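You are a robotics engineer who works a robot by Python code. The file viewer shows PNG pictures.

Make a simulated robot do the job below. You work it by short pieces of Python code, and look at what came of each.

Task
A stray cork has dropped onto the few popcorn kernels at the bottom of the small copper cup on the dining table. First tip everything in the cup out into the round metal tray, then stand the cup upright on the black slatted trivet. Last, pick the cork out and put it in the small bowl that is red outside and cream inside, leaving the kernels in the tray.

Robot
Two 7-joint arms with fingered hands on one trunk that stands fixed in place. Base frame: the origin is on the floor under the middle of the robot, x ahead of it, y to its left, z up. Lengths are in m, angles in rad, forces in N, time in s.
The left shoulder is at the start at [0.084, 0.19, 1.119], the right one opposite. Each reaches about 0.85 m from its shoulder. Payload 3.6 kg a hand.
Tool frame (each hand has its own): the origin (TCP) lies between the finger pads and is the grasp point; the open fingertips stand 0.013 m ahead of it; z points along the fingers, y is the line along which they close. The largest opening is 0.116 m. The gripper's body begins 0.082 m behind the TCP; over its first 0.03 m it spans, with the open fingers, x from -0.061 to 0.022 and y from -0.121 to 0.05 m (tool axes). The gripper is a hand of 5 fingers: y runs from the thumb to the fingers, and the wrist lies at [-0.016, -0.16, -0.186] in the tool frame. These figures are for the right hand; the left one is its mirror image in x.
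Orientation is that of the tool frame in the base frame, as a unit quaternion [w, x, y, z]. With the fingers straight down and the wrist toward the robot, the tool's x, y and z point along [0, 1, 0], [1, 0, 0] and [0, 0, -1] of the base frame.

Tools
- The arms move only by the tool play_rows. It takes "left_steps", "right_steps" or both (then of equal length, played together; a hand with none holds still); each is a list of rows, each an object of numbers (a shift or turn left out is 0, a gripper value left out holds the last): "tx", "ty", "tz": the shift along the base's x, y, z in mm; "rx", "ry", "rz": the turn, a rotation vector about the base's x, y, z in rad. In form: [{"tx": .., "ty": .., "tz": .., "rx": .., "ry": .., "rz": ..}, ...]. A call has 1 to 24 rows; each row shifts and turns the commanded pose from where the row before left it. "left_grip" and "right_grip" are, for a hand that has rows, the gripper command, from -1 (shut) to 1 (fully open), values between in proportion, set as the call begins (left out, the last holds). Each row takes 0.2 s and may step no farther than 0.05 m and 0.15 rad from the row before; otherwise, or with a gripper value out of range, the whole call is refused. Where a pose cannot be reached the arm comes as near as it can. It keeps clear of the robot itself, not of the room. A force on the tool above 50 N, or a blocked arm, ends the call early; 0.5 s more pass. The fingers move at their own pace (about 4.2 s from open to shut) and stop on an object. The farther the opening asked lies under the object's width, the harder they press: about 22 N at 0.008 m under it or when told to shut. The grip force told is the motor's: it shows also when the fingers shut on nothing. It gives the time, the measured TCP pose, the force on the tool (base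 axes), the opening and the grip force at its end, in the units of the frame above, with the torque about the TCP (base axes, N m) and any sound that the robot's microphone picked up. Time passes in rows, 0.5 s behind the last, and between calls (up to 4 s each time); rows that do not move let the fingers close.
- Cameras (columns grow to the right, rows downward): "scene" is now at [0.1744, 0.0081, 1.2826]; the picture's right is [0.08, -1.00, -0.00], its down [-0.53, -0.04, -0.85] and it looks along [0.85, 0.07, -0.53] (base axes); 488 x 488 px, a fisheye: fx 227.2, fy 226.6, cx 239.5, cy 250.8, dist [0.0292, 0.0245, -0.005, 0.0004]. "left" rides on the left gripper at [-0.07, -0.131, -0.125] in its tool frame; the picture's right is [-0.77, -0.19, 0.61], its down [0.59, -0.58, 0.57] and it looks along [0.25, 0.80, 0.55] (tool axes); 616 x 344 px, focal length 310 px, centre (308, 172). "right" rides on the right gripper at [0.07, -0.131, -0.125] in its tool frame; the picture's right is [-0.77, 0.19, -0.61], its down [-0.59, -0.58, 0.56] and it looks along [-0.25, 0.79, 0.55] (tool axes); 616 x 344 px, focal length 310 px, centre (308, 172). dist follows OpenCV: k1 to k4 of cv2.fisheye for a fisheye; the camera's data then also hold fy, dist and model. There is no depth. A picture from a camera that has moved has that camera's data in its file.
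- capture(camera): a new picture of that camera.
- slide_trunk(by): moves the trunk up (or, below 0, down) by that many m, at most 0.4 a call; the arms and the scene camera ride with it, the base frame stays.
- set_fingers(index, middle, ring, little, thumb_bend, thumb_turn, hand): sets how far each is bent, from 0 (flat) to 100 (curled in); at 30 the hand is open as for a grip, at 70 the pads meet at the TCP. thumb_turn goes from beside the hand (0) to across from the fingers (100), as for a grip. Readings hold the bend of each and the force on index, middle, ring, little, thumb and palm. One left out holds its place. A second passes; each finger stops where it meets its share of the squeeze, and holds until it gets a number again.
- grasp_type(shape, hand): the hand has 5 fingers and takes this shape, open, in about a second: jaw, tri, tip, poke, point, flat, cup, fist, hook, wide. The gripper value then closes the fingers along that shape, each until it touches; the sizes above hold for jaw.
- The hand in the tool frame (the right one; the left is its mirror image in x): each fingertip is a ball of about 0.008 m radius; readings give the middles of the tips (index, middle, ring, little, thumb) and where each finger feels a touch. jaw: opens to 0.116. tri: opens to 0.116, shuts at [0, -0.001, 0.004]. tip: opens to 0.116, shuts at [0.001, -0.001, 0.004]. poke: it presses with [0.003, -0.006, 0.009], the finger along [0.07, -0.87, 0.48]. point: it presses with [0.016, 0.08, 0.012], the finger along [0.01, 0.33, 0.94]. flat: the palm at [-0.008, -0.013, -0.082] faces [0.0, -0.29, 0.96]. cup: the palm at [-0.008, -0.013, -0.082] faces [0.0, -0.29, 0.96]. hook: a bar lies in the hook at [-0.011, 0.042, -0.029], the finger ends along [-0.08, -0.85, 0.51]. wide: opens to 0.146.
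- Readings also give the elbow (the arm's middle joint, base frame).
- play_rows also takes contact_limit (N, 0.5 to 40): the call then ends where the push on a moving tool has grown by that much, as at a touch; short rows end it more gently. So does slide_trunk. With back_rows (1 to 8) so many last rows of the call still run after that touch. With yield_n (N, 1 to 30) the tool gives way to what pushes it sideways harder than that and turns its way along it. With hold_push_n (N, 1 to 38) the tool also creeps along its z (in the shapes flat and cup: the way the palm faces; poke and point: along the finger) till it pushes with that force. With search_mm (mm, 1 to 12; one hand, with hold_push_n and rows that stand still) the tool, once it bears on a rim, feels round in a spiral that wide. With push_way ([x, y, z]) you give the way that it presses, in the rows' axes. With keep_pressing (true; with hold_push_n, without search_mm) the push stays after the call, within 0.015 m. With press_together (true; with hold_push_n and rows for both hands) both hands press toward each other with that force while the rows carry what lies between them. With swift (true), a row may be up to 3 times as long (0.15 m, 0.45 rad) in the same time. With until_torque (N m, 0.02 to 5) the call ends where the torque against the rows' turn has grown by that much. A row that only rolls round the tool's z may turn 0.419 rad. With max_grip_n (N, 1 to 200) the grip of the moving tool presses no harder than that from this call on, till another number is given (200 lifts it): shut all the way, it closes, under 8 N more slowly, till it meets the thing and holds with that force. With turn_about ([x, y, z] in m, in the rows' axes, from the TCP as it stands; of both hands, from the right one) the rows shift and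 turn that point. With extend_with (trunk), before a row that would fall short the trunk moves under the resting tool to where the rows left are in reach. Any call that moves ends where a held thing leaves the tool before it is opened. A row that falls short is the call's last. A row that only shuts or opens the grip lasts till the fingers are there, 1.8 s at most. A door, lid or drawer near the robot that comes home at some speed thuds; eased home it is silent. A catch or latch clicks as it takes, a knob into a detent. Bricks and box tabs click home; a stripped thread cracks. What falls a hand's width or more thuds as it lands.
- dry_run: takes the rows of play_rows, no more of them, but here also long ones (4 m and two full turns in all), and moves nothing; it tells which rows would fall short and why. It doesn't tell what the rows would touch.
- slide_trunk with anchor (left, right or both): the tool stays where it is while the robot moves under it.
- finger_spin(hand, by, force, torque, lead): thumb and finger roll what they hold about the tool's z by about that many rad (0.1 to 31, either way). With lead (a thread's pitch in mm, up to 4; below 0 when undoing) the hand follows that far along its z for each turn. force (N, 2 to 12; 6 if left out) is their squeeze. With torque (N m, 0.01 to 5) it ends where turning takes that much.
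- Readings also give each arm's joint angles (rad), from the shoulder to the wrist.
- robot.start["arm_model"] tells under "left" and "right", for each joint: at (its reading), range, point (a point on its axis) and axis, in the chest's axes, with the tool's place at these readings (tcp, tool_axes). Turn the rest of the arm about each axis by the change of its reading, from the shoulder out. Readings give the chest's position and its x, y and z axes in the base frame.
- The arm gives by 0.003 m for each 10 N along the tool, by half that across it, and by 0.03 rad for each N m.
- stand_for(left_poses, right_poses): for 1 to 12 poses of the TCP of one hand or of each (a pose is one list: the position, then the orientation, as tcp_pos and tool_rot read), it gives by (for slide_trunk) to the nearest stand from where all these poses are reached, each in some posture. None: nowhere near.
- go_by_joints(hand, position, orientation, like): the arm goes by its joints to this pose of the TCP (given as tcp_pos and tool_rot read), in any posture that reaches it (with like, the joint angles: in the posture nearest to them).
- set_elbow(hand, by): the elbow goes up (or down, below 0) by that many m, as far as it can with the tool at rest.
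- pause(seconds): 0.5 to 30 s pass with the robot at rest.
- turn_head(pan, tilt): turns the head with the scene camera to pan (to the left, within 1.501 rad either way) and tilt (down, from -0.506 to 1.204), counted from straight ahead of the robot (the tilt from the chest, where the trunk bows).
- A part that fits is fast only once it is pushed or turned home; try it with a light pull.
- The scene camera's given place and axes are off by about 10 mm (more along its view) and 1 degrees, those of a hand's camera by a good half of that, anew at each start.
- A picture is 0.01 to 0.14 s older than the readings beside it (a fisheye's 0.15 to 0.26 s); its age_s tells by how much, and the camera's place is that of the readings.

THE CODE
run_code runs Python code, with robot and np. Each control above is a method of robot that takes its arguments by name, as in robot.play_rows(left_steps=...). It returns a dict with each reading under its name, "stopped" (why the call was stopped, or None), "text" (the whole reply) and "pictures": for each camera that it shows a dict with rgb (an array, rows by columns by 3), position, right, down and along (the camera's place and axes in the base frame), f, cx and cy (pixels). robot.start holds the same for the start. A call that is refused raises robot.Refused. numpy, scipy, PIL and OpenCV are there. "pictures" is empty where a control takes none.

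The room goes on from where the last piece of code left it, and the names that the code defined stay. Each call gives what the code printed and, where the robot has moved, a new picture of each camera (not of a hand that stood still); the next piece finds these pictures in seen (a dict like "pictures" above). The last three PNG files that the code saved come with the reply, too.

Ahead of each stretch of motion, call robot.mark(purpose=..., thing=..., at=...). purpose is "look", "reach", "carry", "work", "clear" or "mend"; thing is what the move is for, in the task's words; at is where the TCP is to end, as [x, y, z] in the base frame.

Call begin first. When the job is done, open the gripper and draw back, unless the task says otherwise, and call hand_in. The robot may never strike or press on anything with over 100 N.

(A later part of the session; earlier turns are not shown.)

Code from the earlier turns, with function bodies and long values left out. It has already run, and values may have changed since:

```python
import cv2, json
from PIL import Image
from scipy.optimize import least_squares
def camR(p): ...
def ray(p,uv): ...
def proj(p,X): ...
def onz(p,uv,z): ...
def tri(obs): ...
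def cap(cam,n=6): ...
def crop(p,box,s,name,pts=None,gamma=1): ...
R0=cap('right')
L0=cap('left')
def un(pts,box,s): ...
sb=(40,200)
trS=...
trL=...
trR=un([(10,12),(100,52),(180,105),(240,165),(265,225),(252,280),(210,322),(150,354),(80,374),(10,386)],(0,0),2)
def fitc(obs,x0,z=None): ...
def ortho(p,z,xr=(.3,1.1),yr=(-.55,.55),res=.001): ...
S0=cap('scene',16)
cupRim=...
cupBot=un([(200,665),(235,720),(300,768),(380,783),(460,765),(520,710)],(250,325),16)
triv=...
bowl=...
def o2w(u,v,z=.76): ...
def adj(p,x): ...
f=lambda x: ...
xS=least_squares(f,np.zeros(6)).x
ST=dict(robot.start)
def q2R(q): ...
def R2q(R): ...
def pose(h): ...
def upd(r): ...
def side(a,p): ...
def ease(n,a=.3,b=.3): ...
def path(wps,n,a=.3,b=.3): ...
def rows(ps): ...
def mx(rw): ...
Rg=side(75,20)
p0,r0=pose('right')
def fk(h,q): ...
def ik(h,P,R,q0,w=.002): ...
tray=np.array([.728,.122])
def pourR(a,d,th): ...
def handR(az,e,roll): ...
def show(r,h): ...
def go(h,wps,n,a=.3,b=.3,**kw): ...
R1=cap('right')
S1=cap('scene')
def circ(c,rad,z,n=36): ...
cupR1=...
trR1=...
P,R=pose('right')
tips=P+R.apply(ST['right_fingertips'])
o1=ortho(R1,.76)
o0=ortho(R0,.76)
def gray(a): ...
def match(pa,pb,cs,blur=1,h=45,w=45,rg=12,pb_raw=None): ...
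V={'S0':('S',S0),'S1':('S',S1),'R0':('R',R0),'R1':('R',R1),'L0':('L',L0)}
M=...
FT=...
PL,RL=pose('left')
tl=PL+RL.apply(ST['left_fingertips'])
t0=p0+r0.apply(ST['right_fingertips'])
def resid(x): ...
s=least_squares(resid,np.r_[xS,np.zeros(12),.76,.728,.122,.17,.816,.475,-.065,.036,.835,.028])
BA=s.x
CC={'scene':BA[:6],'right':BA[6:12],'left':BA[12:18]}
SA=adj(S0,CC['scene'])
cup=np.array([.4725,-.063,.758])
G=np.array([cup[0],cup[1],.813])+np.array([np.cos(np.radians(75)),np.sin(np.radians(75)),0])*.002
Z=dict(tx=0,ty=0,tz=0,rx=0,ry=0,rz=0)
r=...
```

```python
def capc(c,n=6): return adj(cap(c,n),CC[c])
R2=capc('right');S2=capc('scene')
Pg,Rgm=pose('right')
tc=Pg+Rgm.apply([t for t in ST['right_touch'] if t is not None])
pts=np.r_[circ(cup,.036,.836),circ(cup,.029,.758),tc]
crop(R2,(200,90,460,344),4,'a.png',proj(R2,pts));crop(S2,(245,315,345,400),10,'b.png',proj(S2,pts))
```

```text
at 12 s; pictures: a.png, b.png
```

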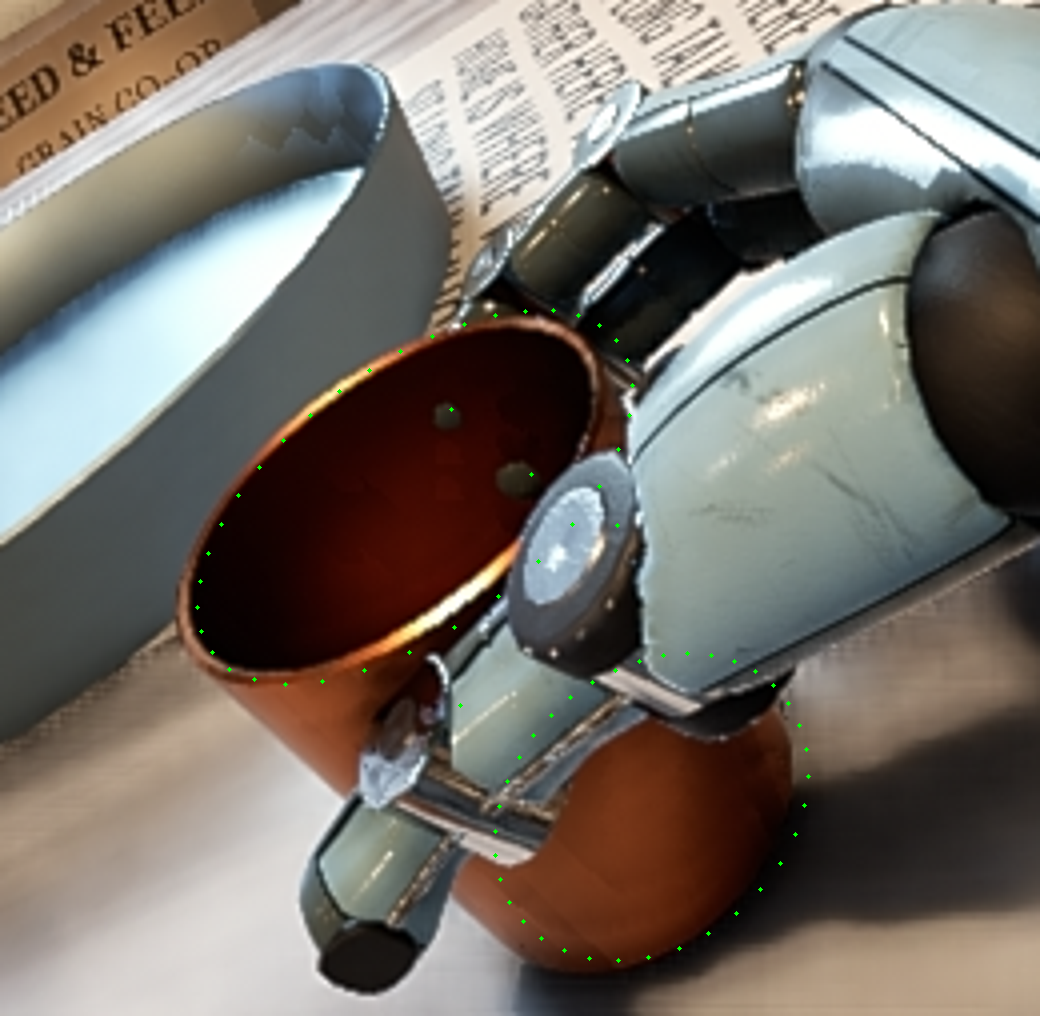

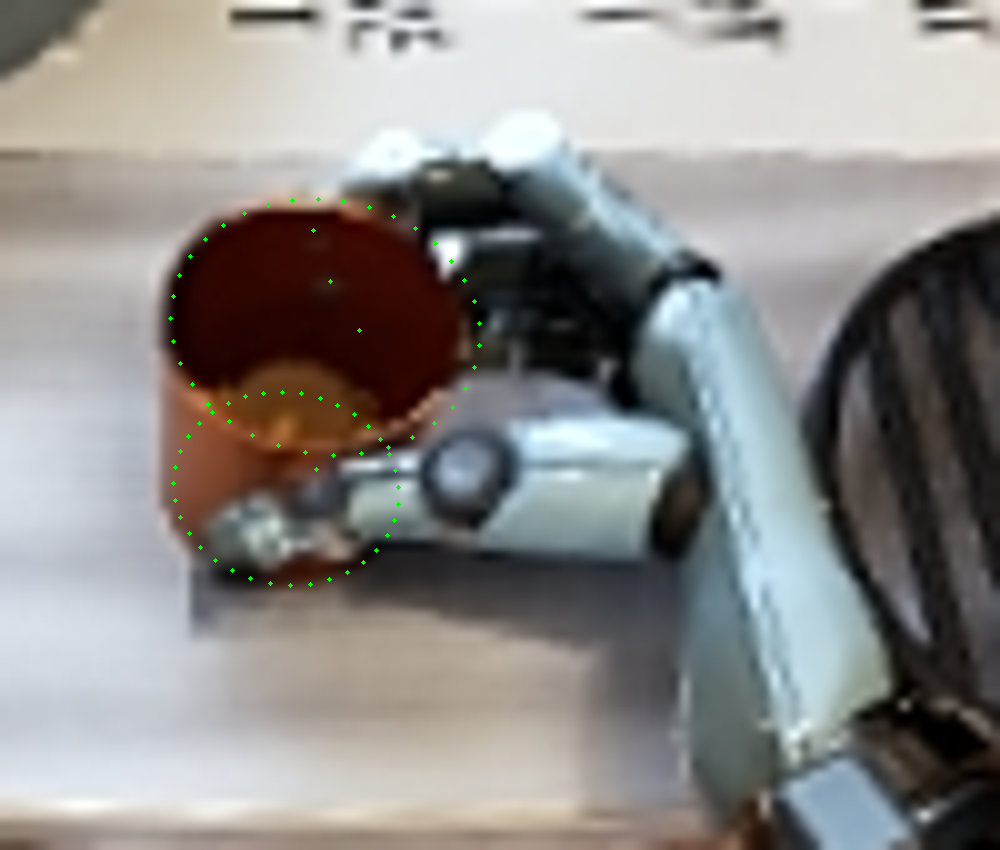

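```python
cup=np.array([.473,-.060,.758])
c_t=Rgm.inv().apply([0,0,1]); rim_t=Rgm.inv().apply(circ(cup,.036,.836,720)-Pg); bot_t=Rgm.inv().apply(circ(cup,.029,.758,72)-Pg)
LIP=np.array([.752,.100])
def pourpose(e,roll,lz,az=25,xy=LIP):
    R=handR(az,e,roll);rm=R.apply(rim_t);return np.r_[xy,lz]-rm[rm[:,2].argmin()],R
PP=[pourpose(*a) for a in [(20,58,.85),(24,85,.802),(27,110,.784),(29,130,.781),(30,148,.783),(30,160,.787)]]
q=np.array(ST['right_joint angles'])
for P,R in PP:
    c=R.apply(c_t);q,e_=ik('right',P,R,q);pts=fk('right',q)[2]
    print('tilt',np.degrees(np.arccos(c[2])).round(),P.round(3),q.round(2),'elb',pts[3].round(2),'cam',(P+R.apply([.07,-.131,-.125])).round(3),'tips',(P+R.apply(ST['right_fingertips']))[:,2].round(3),'bot',(P+R.apply(bot_t))[:,2].min().round(3))
W=[(Pg+[.008,.002,.05],Rgm),(np.array([.535,-.04,.912]),handR(25,14,17)),(np.array([.68,.02,.91]),handR(25,17,34)),PP[0]]
d=robot.dry_run(right_steps=rows([pose('right')]+W+PP[1:]));print(d['text'][:200])
if d['text'].startswith('every'):
    robot.mark(purpose='carry',thing='small copper cup',at=PP[0][0].tolist())
    r=go('right',W,18)
    R3=capc('right');S3=capc('scene');P,R=pose('right')
    pts=P+R.apply(np.r_[rim_t[::20],bot_t[::2]])
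    crop(R3,(0,0,616,344),2,'a.png',proj(R3,pts));crop(S3,(150,220,330,350),6,'b.png',proj(S3,pts))
```

```text
tilt 41.0 [0.772 0.06  0.86 ] [ 0.96  0.16 -0.3   1.13  0.33 -0.6   0.65] elb [ 0.32 -0.18  0.92] cam [0.606 0.046 0.961] tips [0.871 0.861 0.857 0.861 0.842] bot 0.796
tilt 66.0 [0.772 0.07  0.829] [ 1.05  0.21 -0.51  1.03  0.32 -0.58  0.4 ] elb [ 0.34 -0.19  0.94] cam [0.597 0.065 0.913] tips [0.838 0.835 0.838 0.852 0.809] bot 0.777
tilt 88.0 [0.769 0.084 0.822] [ 1.15  0.22 -0.69  0.98  0.34 -0.61  0.16] elb [ 0.36 -0.18  0.96] cam [0.587 0.074 0.887] tips [0.824 0.829 0.839 0.859 0.807] bot 0.789
tilt 104.0 [0.763 0.095 0.824] [ 1.22  0.24 -0.84  0.98  0.36 -0.65 -0.04] elb [ 0.37 -0.17  0.98] cam [0.578 0.071 0.876] tips [0.818 0.828 0.842 0.865 0.816] bot 0.807
tilt 117.0 [0.756 0.103 0.827] [ 1.27  0.25 -0.97  1.02  0.37 -0.68 -0.21] elb [ 0.37 -0.17  0.99] cam [0.571 0.062 0.868] tips [0.814 0.828 0.844 0.868 0.827] bot 0.825
tilt 125.0 [0.75  0.105 0.83 ] [ 1.29  0.28 -1.05  1.07  0.35 -0.7  -0.32] elb [ 0.38 -0.18  1.  ] cam [0.567 0.052 0.865] tips [0.813 0.829 0.846 0.869 0.836] bot 0.838
every row is in reach
right fingertips at the last pose, as now bent (base frame): [[0.764, 0.138, 0.815], [0.773, 0.134, 0.83], [0.778, 0.133, 0.848], [0.778, 0.14, 0.869], [0.732, 0.059, 0.837]]
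stopped None
t 20.4
right_tcp_pos [0.7702, 0.0604, 0.8587]
right_tool_rot [-0.101, 0.627, 0.719, 0.283]
right_wrist_force [0.9, 0.0, -1.3]
right_wrist_torque [0.02, 0.02, 0.02]
right_gripper_width 0.0735
right_finger_force 13.8
right_shape jaw
right_bend [49.0, 50.0, 52.0, 53.0, 40.0, 99.0]
right_finger forces [5.5, 4.2, 1.3, 0.1, 10.7, 0.0]
right_fingertips [[0.0087, 0.0386, 0.0059], [-0.0114, 0.0357, 0.0047], [-0.0269, 0.034, -0.0001], [-0.0439, 0.0365, -0.0162], [0.0003, -0.051, 0.0056]]
right_touch [[0.0092, 0.0334, 0.006], [-0.0101, 0.0301, 0.0048], [-0.0272, 0.0282, 0.0009], None, [0.0038, -0.034, -0.0099]]
right_joint angles [0.986, 0.23, -0.428, 1.134, 0.328, -0.569, 0.799]
right_elbow [0.3291, -0.2006, 0.9251]
right joints allow a turn about the tool's z of [1.047, -0.175]
trunk travel left (down, up) [-0.307, 0.455]
chest position [0.0476, 0.0002, 1.1152]
chest axes [[0.9882, 0.0, -0.1534], [0.0, 1.0, -0.0002], [0.1534, 0.0002, 0.9882]]
head pan, tilt [0.08, 0.557]
at 21 s; pictures: scene, right, a.png, b.png
```

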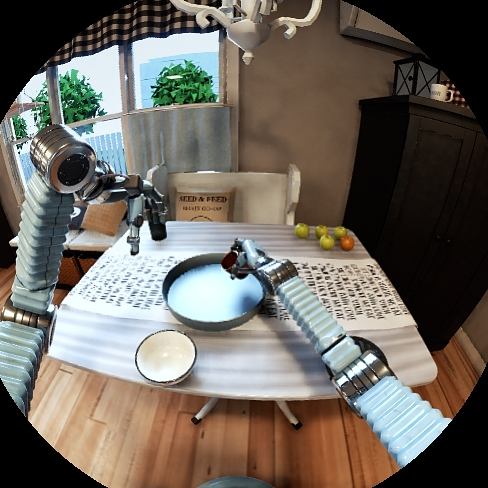

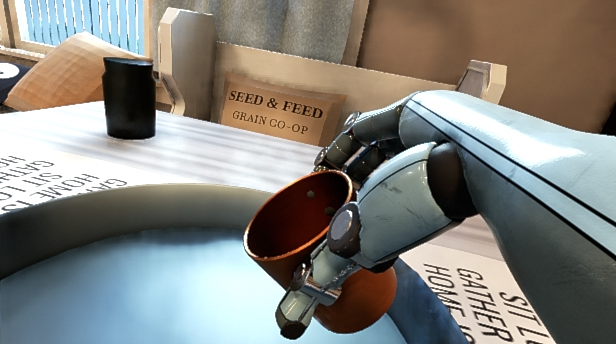

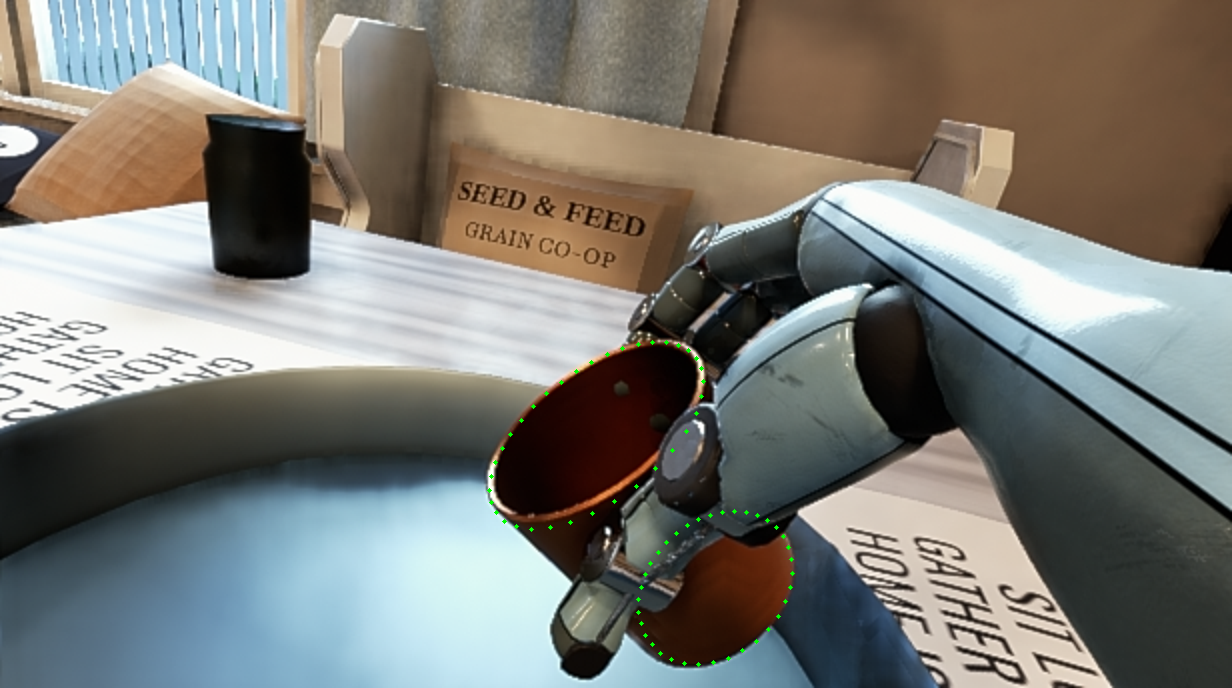

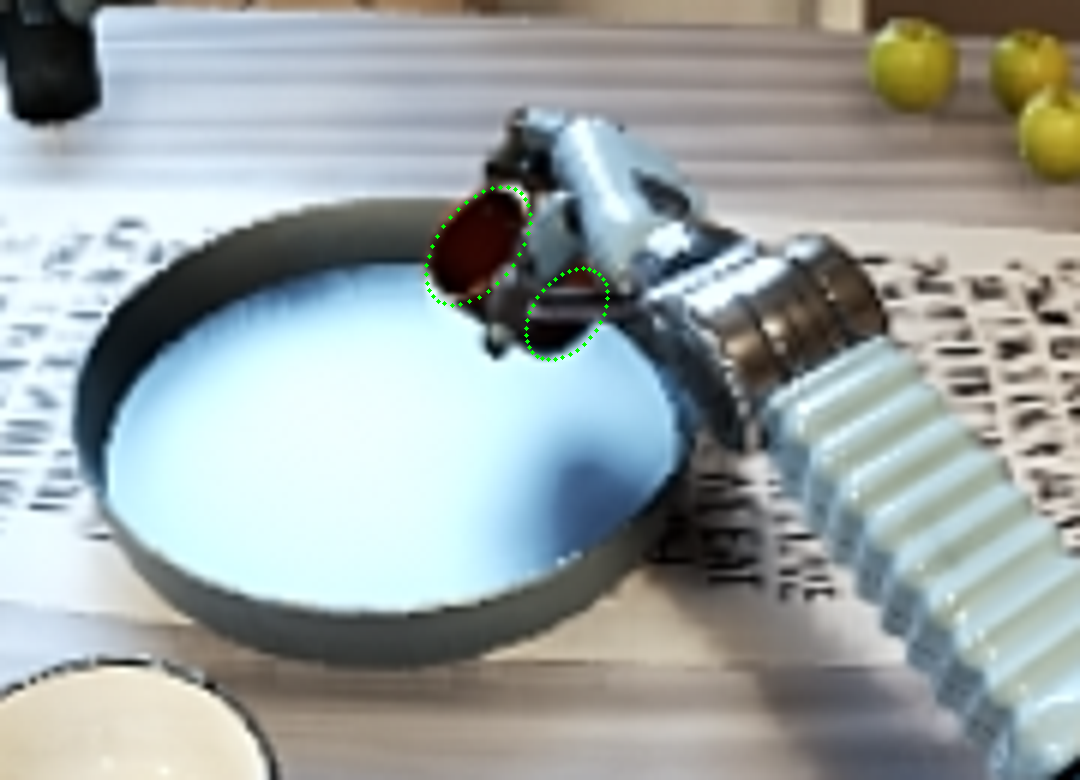

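```python
LIP=np.array([.752,.105])
PP=[pourpose(*a,xy=LIP) for a in [(24,85,.81),(27,110,.785),(29,130,.782),(30,148,.785)]]
ps=path([pose('right')]+PP,24,.12,.7)
for P,R in ps[::3]:
    b=P+R.apply(np.r_[bot_t,rim_t]);print(np.degrees(np.arccos(R.apply(c_t)[2])).round(),b[:,2].min().round(3),np.linalg.norm(b[:,:2]-tray,axis=1).max().round(3))
robot.mark(purpose='work',thing='tip the cup out into the round metal tray',at=PP[-1][0].tolist())
r=go('right',PP,24,.12,.7)
R4=capc('right',3);S4=capc('scene',3);L4=capc('left',3)
crop(R4,(0,0,616,344),2,'a.png',gamma=.7);crop(S4,(150,220,330,350),6,'b.png');crop(L4,(330,80,616,344),4,'c.png')
```

```text
41.0 0.795 0.13
51.0 0.789 0.13
66.0 0.785 0.126
80.0 0.785 0.118
93.0 0.784 0.111
103.0 0.782 0.104
111.0 0.783 0.1
116.0 0.784 0.097
117.0 0.785 0.096
stopped None
t 26.3
right_tcp_pos [0.7559, 0.1078, 0.8292]
right_tool_rot [0.378, 0.228, 0.887, -0.137]
right_wrist_force [0.2, 1.1, -1.9]
right_wrist_torque [0.02, 0.0, 0.02]
right_gripper_width 0.0735
right_finger_force 14.0
right_shape jaw
right_bend [49.0, 50.0, 52.0, 53.0, 41.0, 99.0]
right_finger forces [5.6, 4.0, 1.1, 0.0, 10.0, 0.0]
right_fingertips [[0.0075, 0.0382, 0.0061], [-0.0101, 0.0356, 0.0047], [-0.0269, 0.034, -0.0001], [-0.0439, 0.0365, -0.0162], [0.0003, -0.051, 0.0056]]
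right_touch [[0.0084, 0.0333, 0.0062], [-0.0087, 0.0295, 0.0061], [-0.0262, 0.0278, 0.0017], None, [0.0038, -0.0336, -0.0102]]
right_joint angles [1.36, 0.279, -1.138, 0.99, 0.422, -0.644, -0.073]
right_elbow [0.382, -0.1728, 1.0172]
right joints allow a turn about the tool's z of [1.047, -0.175]
trunk travel left (down, up) [-0.307, 0.455]
chest position [0.0459, 0.0006, 1.1154]
chest axes [[0.9882, -0.0001, -0.1529], [0.0, 1.0, -0.0003], [0.1529, 0.0003, 0.9882]]
head pan, tilt [0.08, 0.557]
at 27 s; pictures: scene, right, a.png, b.png, c.png
```

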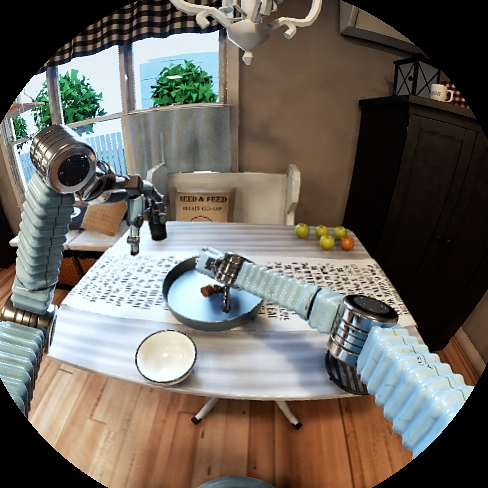

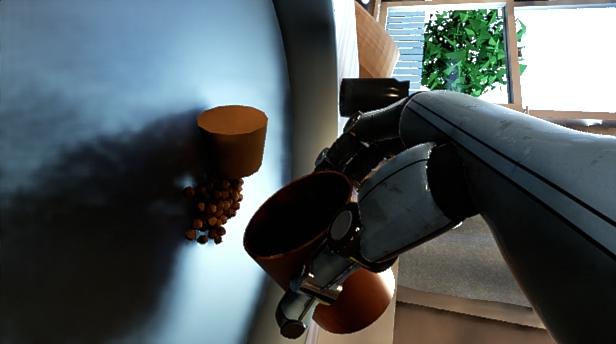

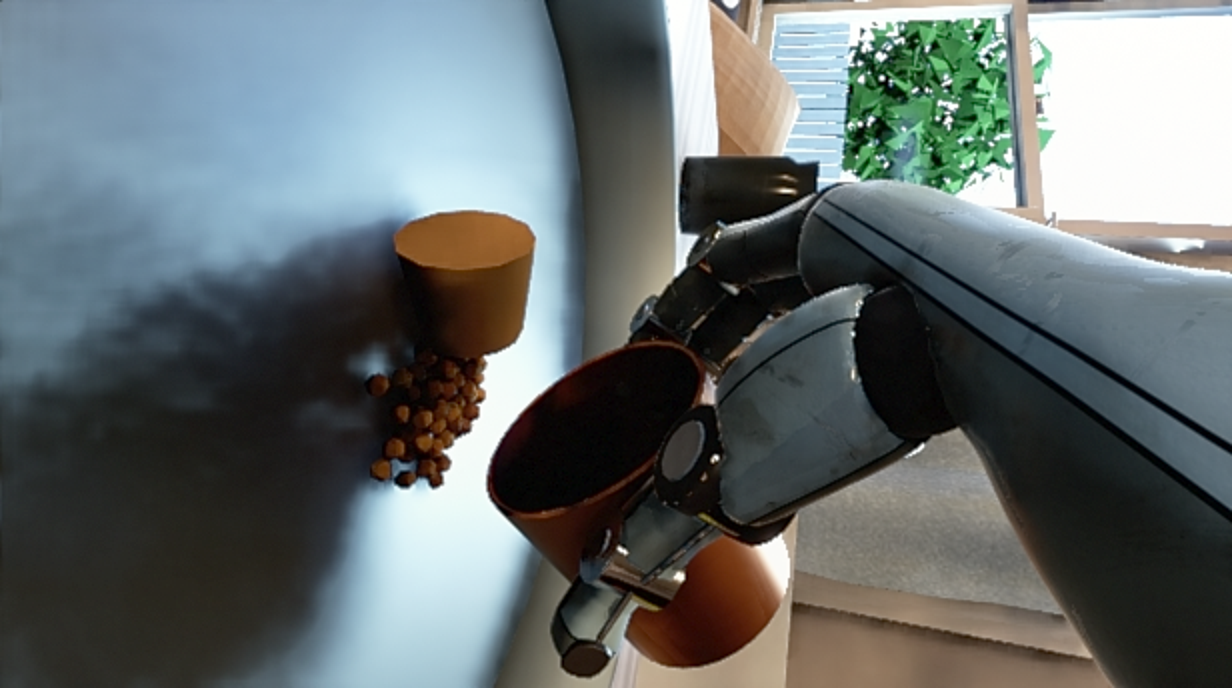

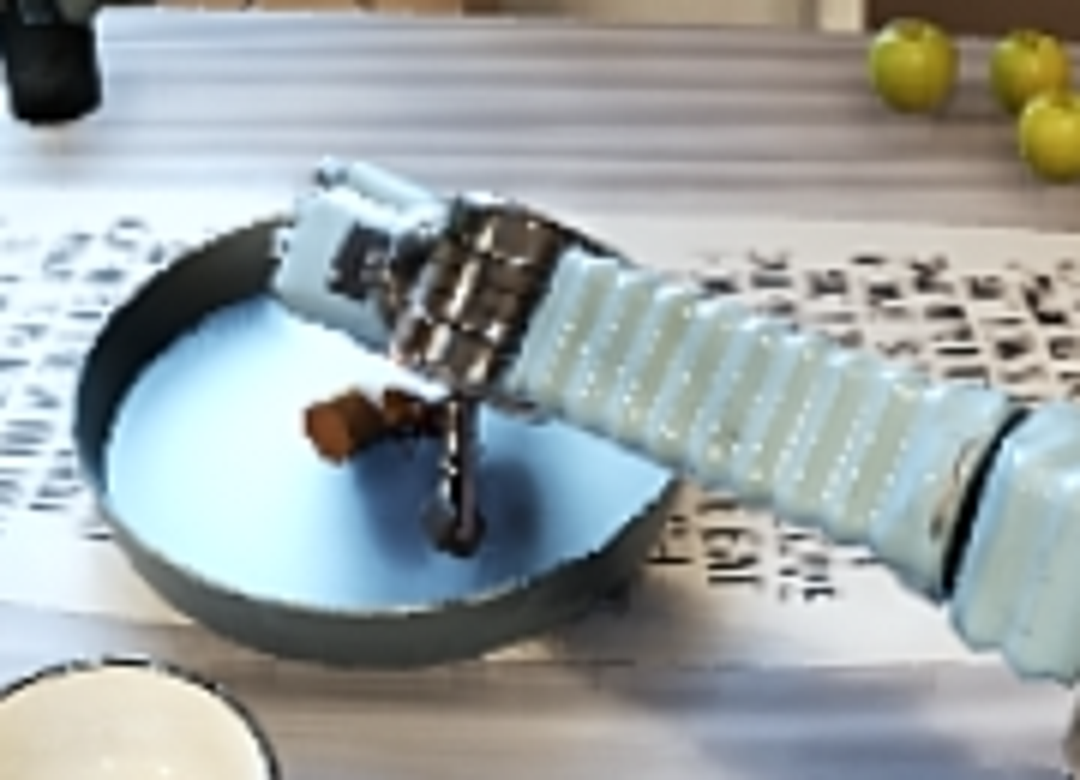

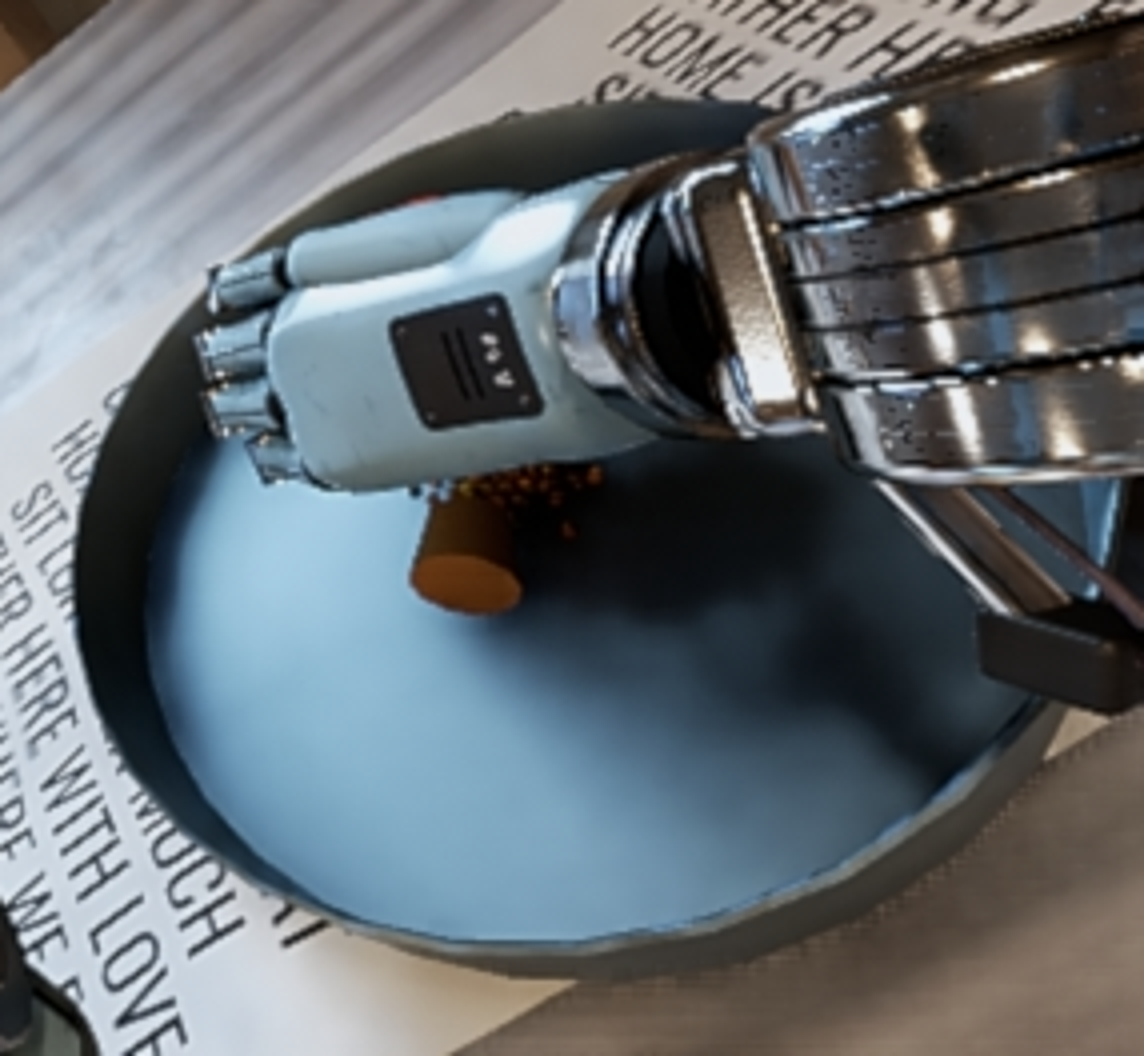

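```python
R4=capc('right',12);S4=capc('scene',6);L4=capc('left',6)
crop(R4,(160,90,400,344),4,'a.png',gamma=.4)
P,R=pose('right')
for e,roll,lz in [(27,162,.80),(23,175,.825)]:
    P,R=pourpose(e,roll,lz,xy=LIP);print(np.degrees(np.arccos(R.apply(c_t)[2])).round(),P,P+R.apply([.07,-.131,-.125]))
W2=[pourpose(27,162,.80,xy=LIP),pourpose(23,175,.825,xy=LIP)]
print(robot.dry_run(right_steps=rows(path([pose('right')]+W2,8)))['text'][:200])
```

```text
128.0 [0.7477 0.1111 0.8429] [0.5636 0.0546 0.8672]
139.0 [0.7396 0.1107 0.8657] [0.5592 0.0391 0.8726]
every row is in reach
right fingertips at the last pose, as now bent (base frame): [[0.756, 0.142, 0.849], [0.761, 0.142, 0.866], [0.762, 0.144, 0.884], [0.756, 0.154, 0.904], [0.726, 0.062, 0.877]]
at 27 s; pictures: scene, a.png
```

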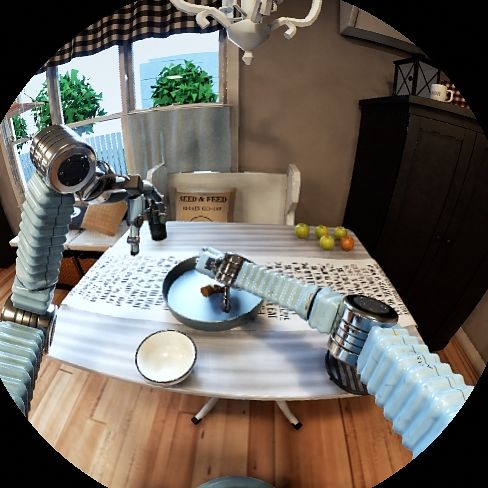

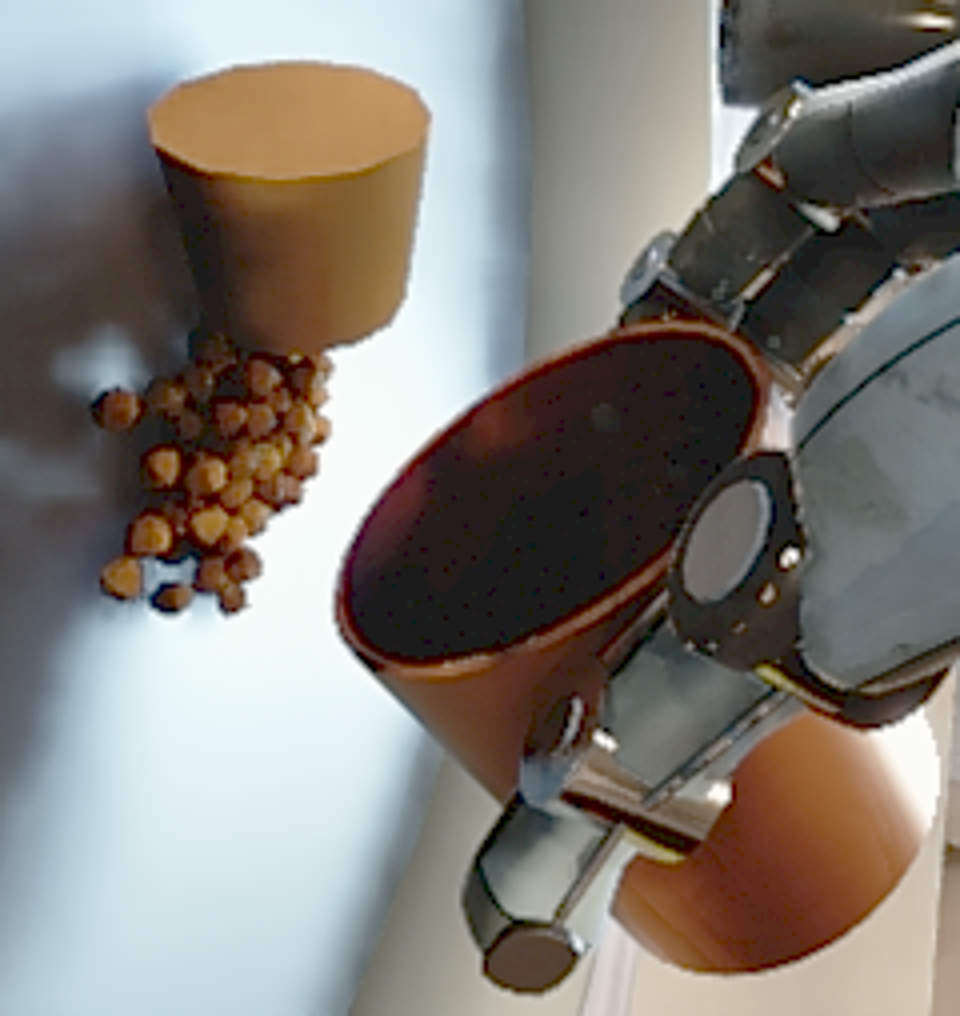

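```python
robot.mark(purpose='work',thing='tip the cup out into the round metal tray',at=W2[-1][0].tolist())
r=go('right',W2,6)
R5=capc('right',8);S5=capc('scene',6);L5=capc('left',6)
crop(R5,(60,60,400,344),4,'a.png',gamma=.5);crop(S5,(150,220,330,350),6,'b.png');crop(L5,(330,80,616,344),4,'c.png',gamma=.7)
```

```text
stopped None
t 28.2
right_tcp_pos [0.7401, 0.1117, 0.8664]
right_tool_rot [0.549, 0.08, 0.807, -0.201]
right_wrist_force [-0.2, -0.2, -1.1]
right_wrist_torque [0.05, -0.04, 0.02]
right_gripper_width 0.0735
right_finger_force 13.8
right_shape jaw
right_bend [49.0, 50.0, 52.0, 53.0, 41.0, 99.0]
right_finger forces [5.7, 3.8, 1.0, 0.0, 9.9, 0.0]
right_fingertips [[0.0075, 0.0382, 0.0061], [-0.0101, 0.0356, 0.0047], [-0.0269, 0.034, -0.0001], [-0.0439, 0.0365, -0.0162], [0.0003, -0.051, 0.0056]]
right_touch [[0.009, 0.0323, 0.0057], [-0.0086, 0.0294, 0.0062], [-0.0263, 0.0279, 0.0008], None, [0.0042, -0.0337, -0.0107]]
right_joint angles [1.381, 0.386, -1.286, 1.253, 0.164, -0.709, -0.164]
right_elbow [0.3848, -0.2017, 1.0267]
right joints allow a turn about the tool's z of [1.222, -0.873]
trunk travel left (down, up) [-0.307, 0.455]
chest position [0.046, 0.0004, 1.1152]
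chest axes [[0.9881, 0.0, -0.1537], [0.0, 1.0, -0.0003], [0.1537, 0.0003, 0.9881]]
head pan, tilt [0.08, 0.557]
at 28 s; pictures: scene, right, a.png, b.png, c.png
```

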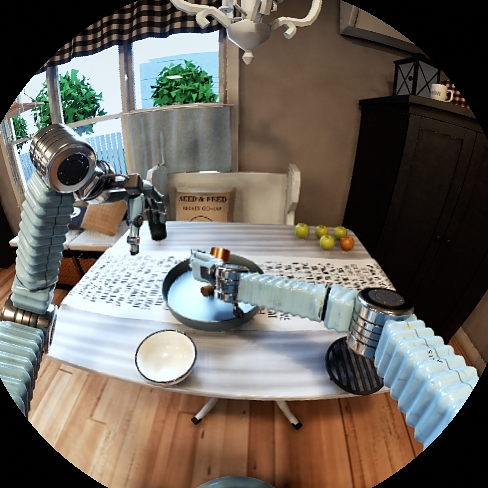

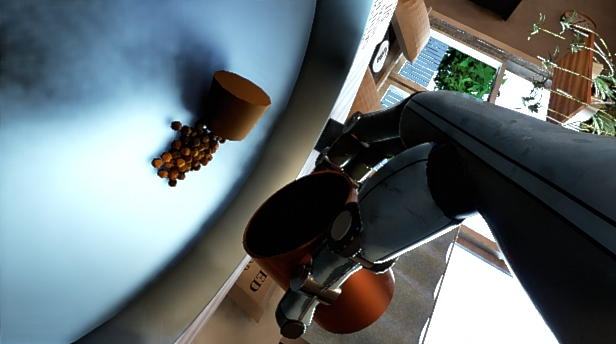

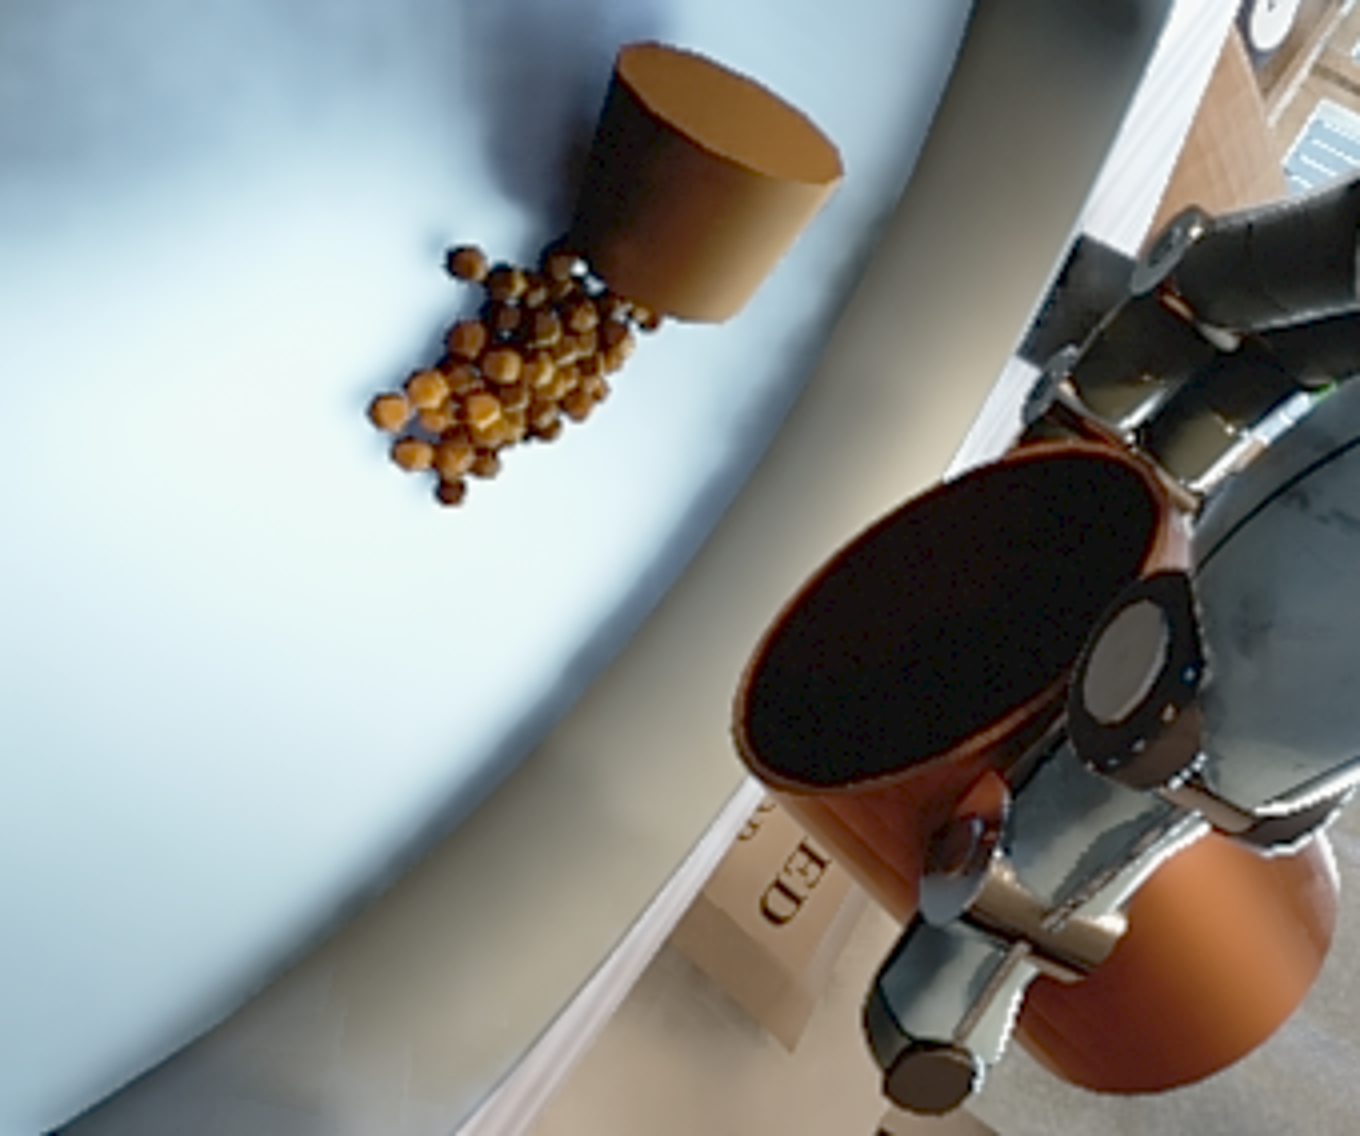

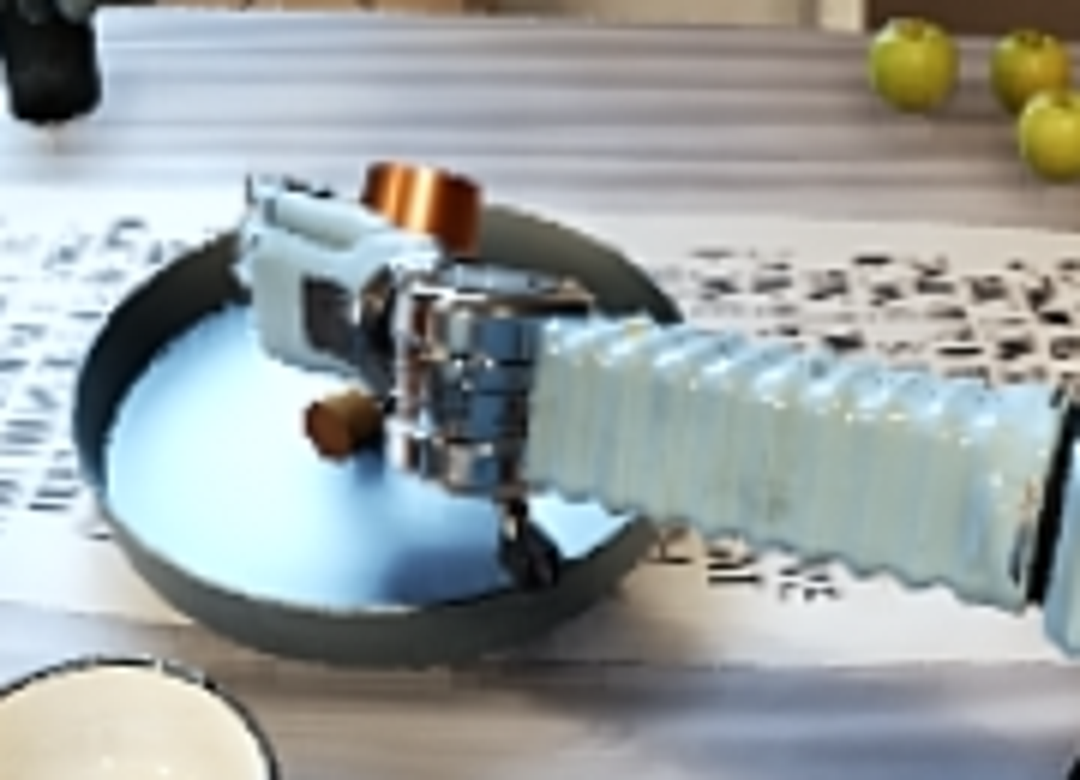

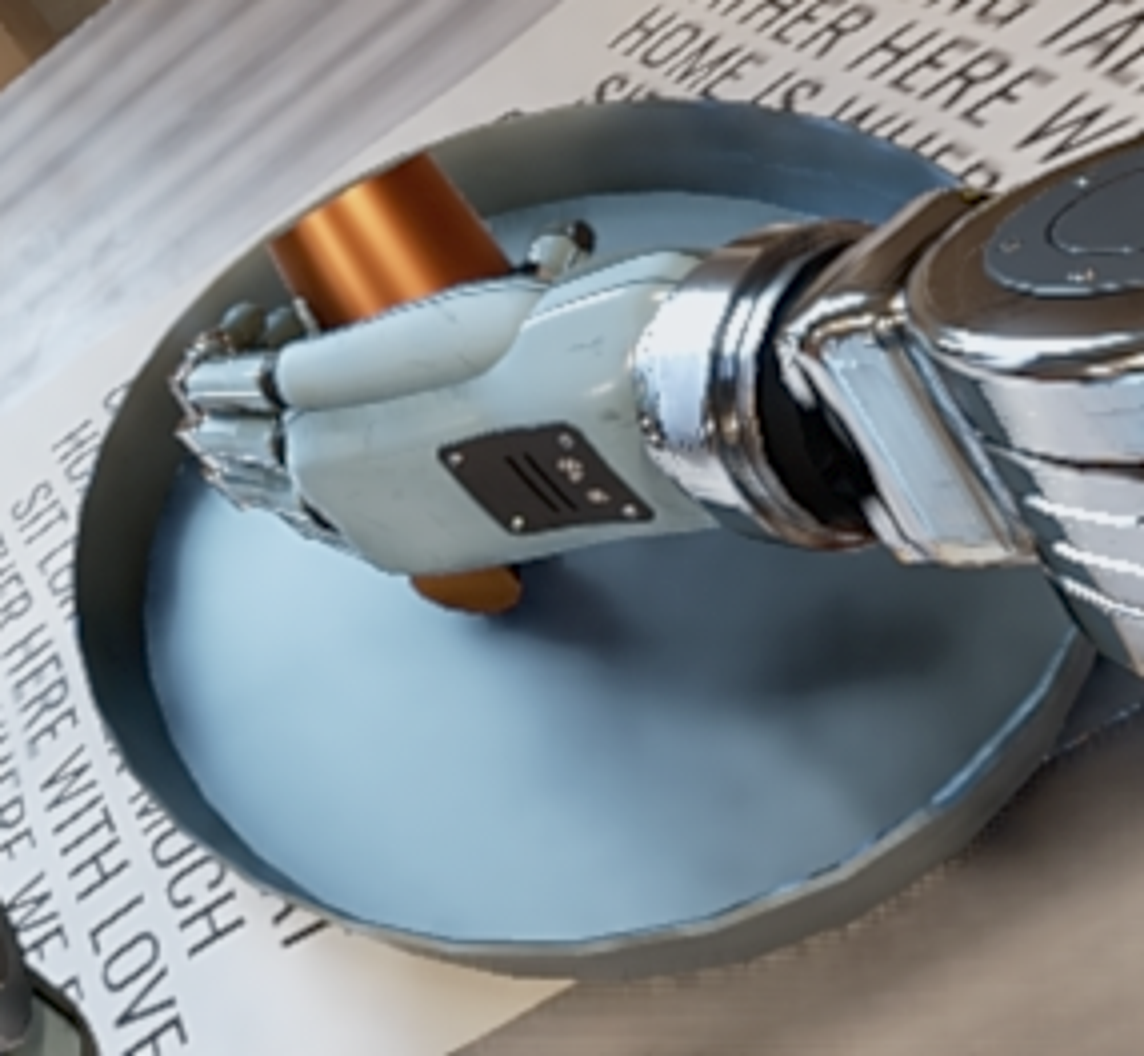

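```python
R1c=adj(R1,CC['right'])
pl=[]
for z in (.77,.78,.79):
    x,_=fitc([(SA,triv)],[.48,-.28,.09],z);print(z,x);pl.append(circ(x,x[2],z,90))
def crop2(p,box,s,name,sets,gamma=1):
    crop(p,box,s,name,gamma=gamma);im=np.array(Image.open(name))
    for X,col in zip(sets,[(255,0,0),(0,255,0),(0,128,255),(255,255,0)]):
        for u,v in proj(p,X):
            if abs(u)<2000 and abs(v)<2000: cv2.circle(im,(int(round((u-box[0]+.5)*s-.5)),int(round((v-box[1]+.5)*s-.5))),2,col,-1)
    Image.fromarray(im).save(name)
crop2(R1c,(390,200,580,344),6,'a.png',pl,.6);crop2(R2,(500,50,616,160),8,'b.png',pl,.6)
P,R=pose('right');crop2(R5,(220,140,420,344),5,'c.png',[P+R.apply(np.r_[rim_t[::20],bot_t[::2]])],.5)
```

```text
0.77 [ 0.4605 -0.2883  0.0894]
0.78 [ 0.4549 -0.2825  0.0877]
0.79 [ 0.4493 -0.2768  0.0859]
at 28 s; pictures: a.png, b.png, c.png
```

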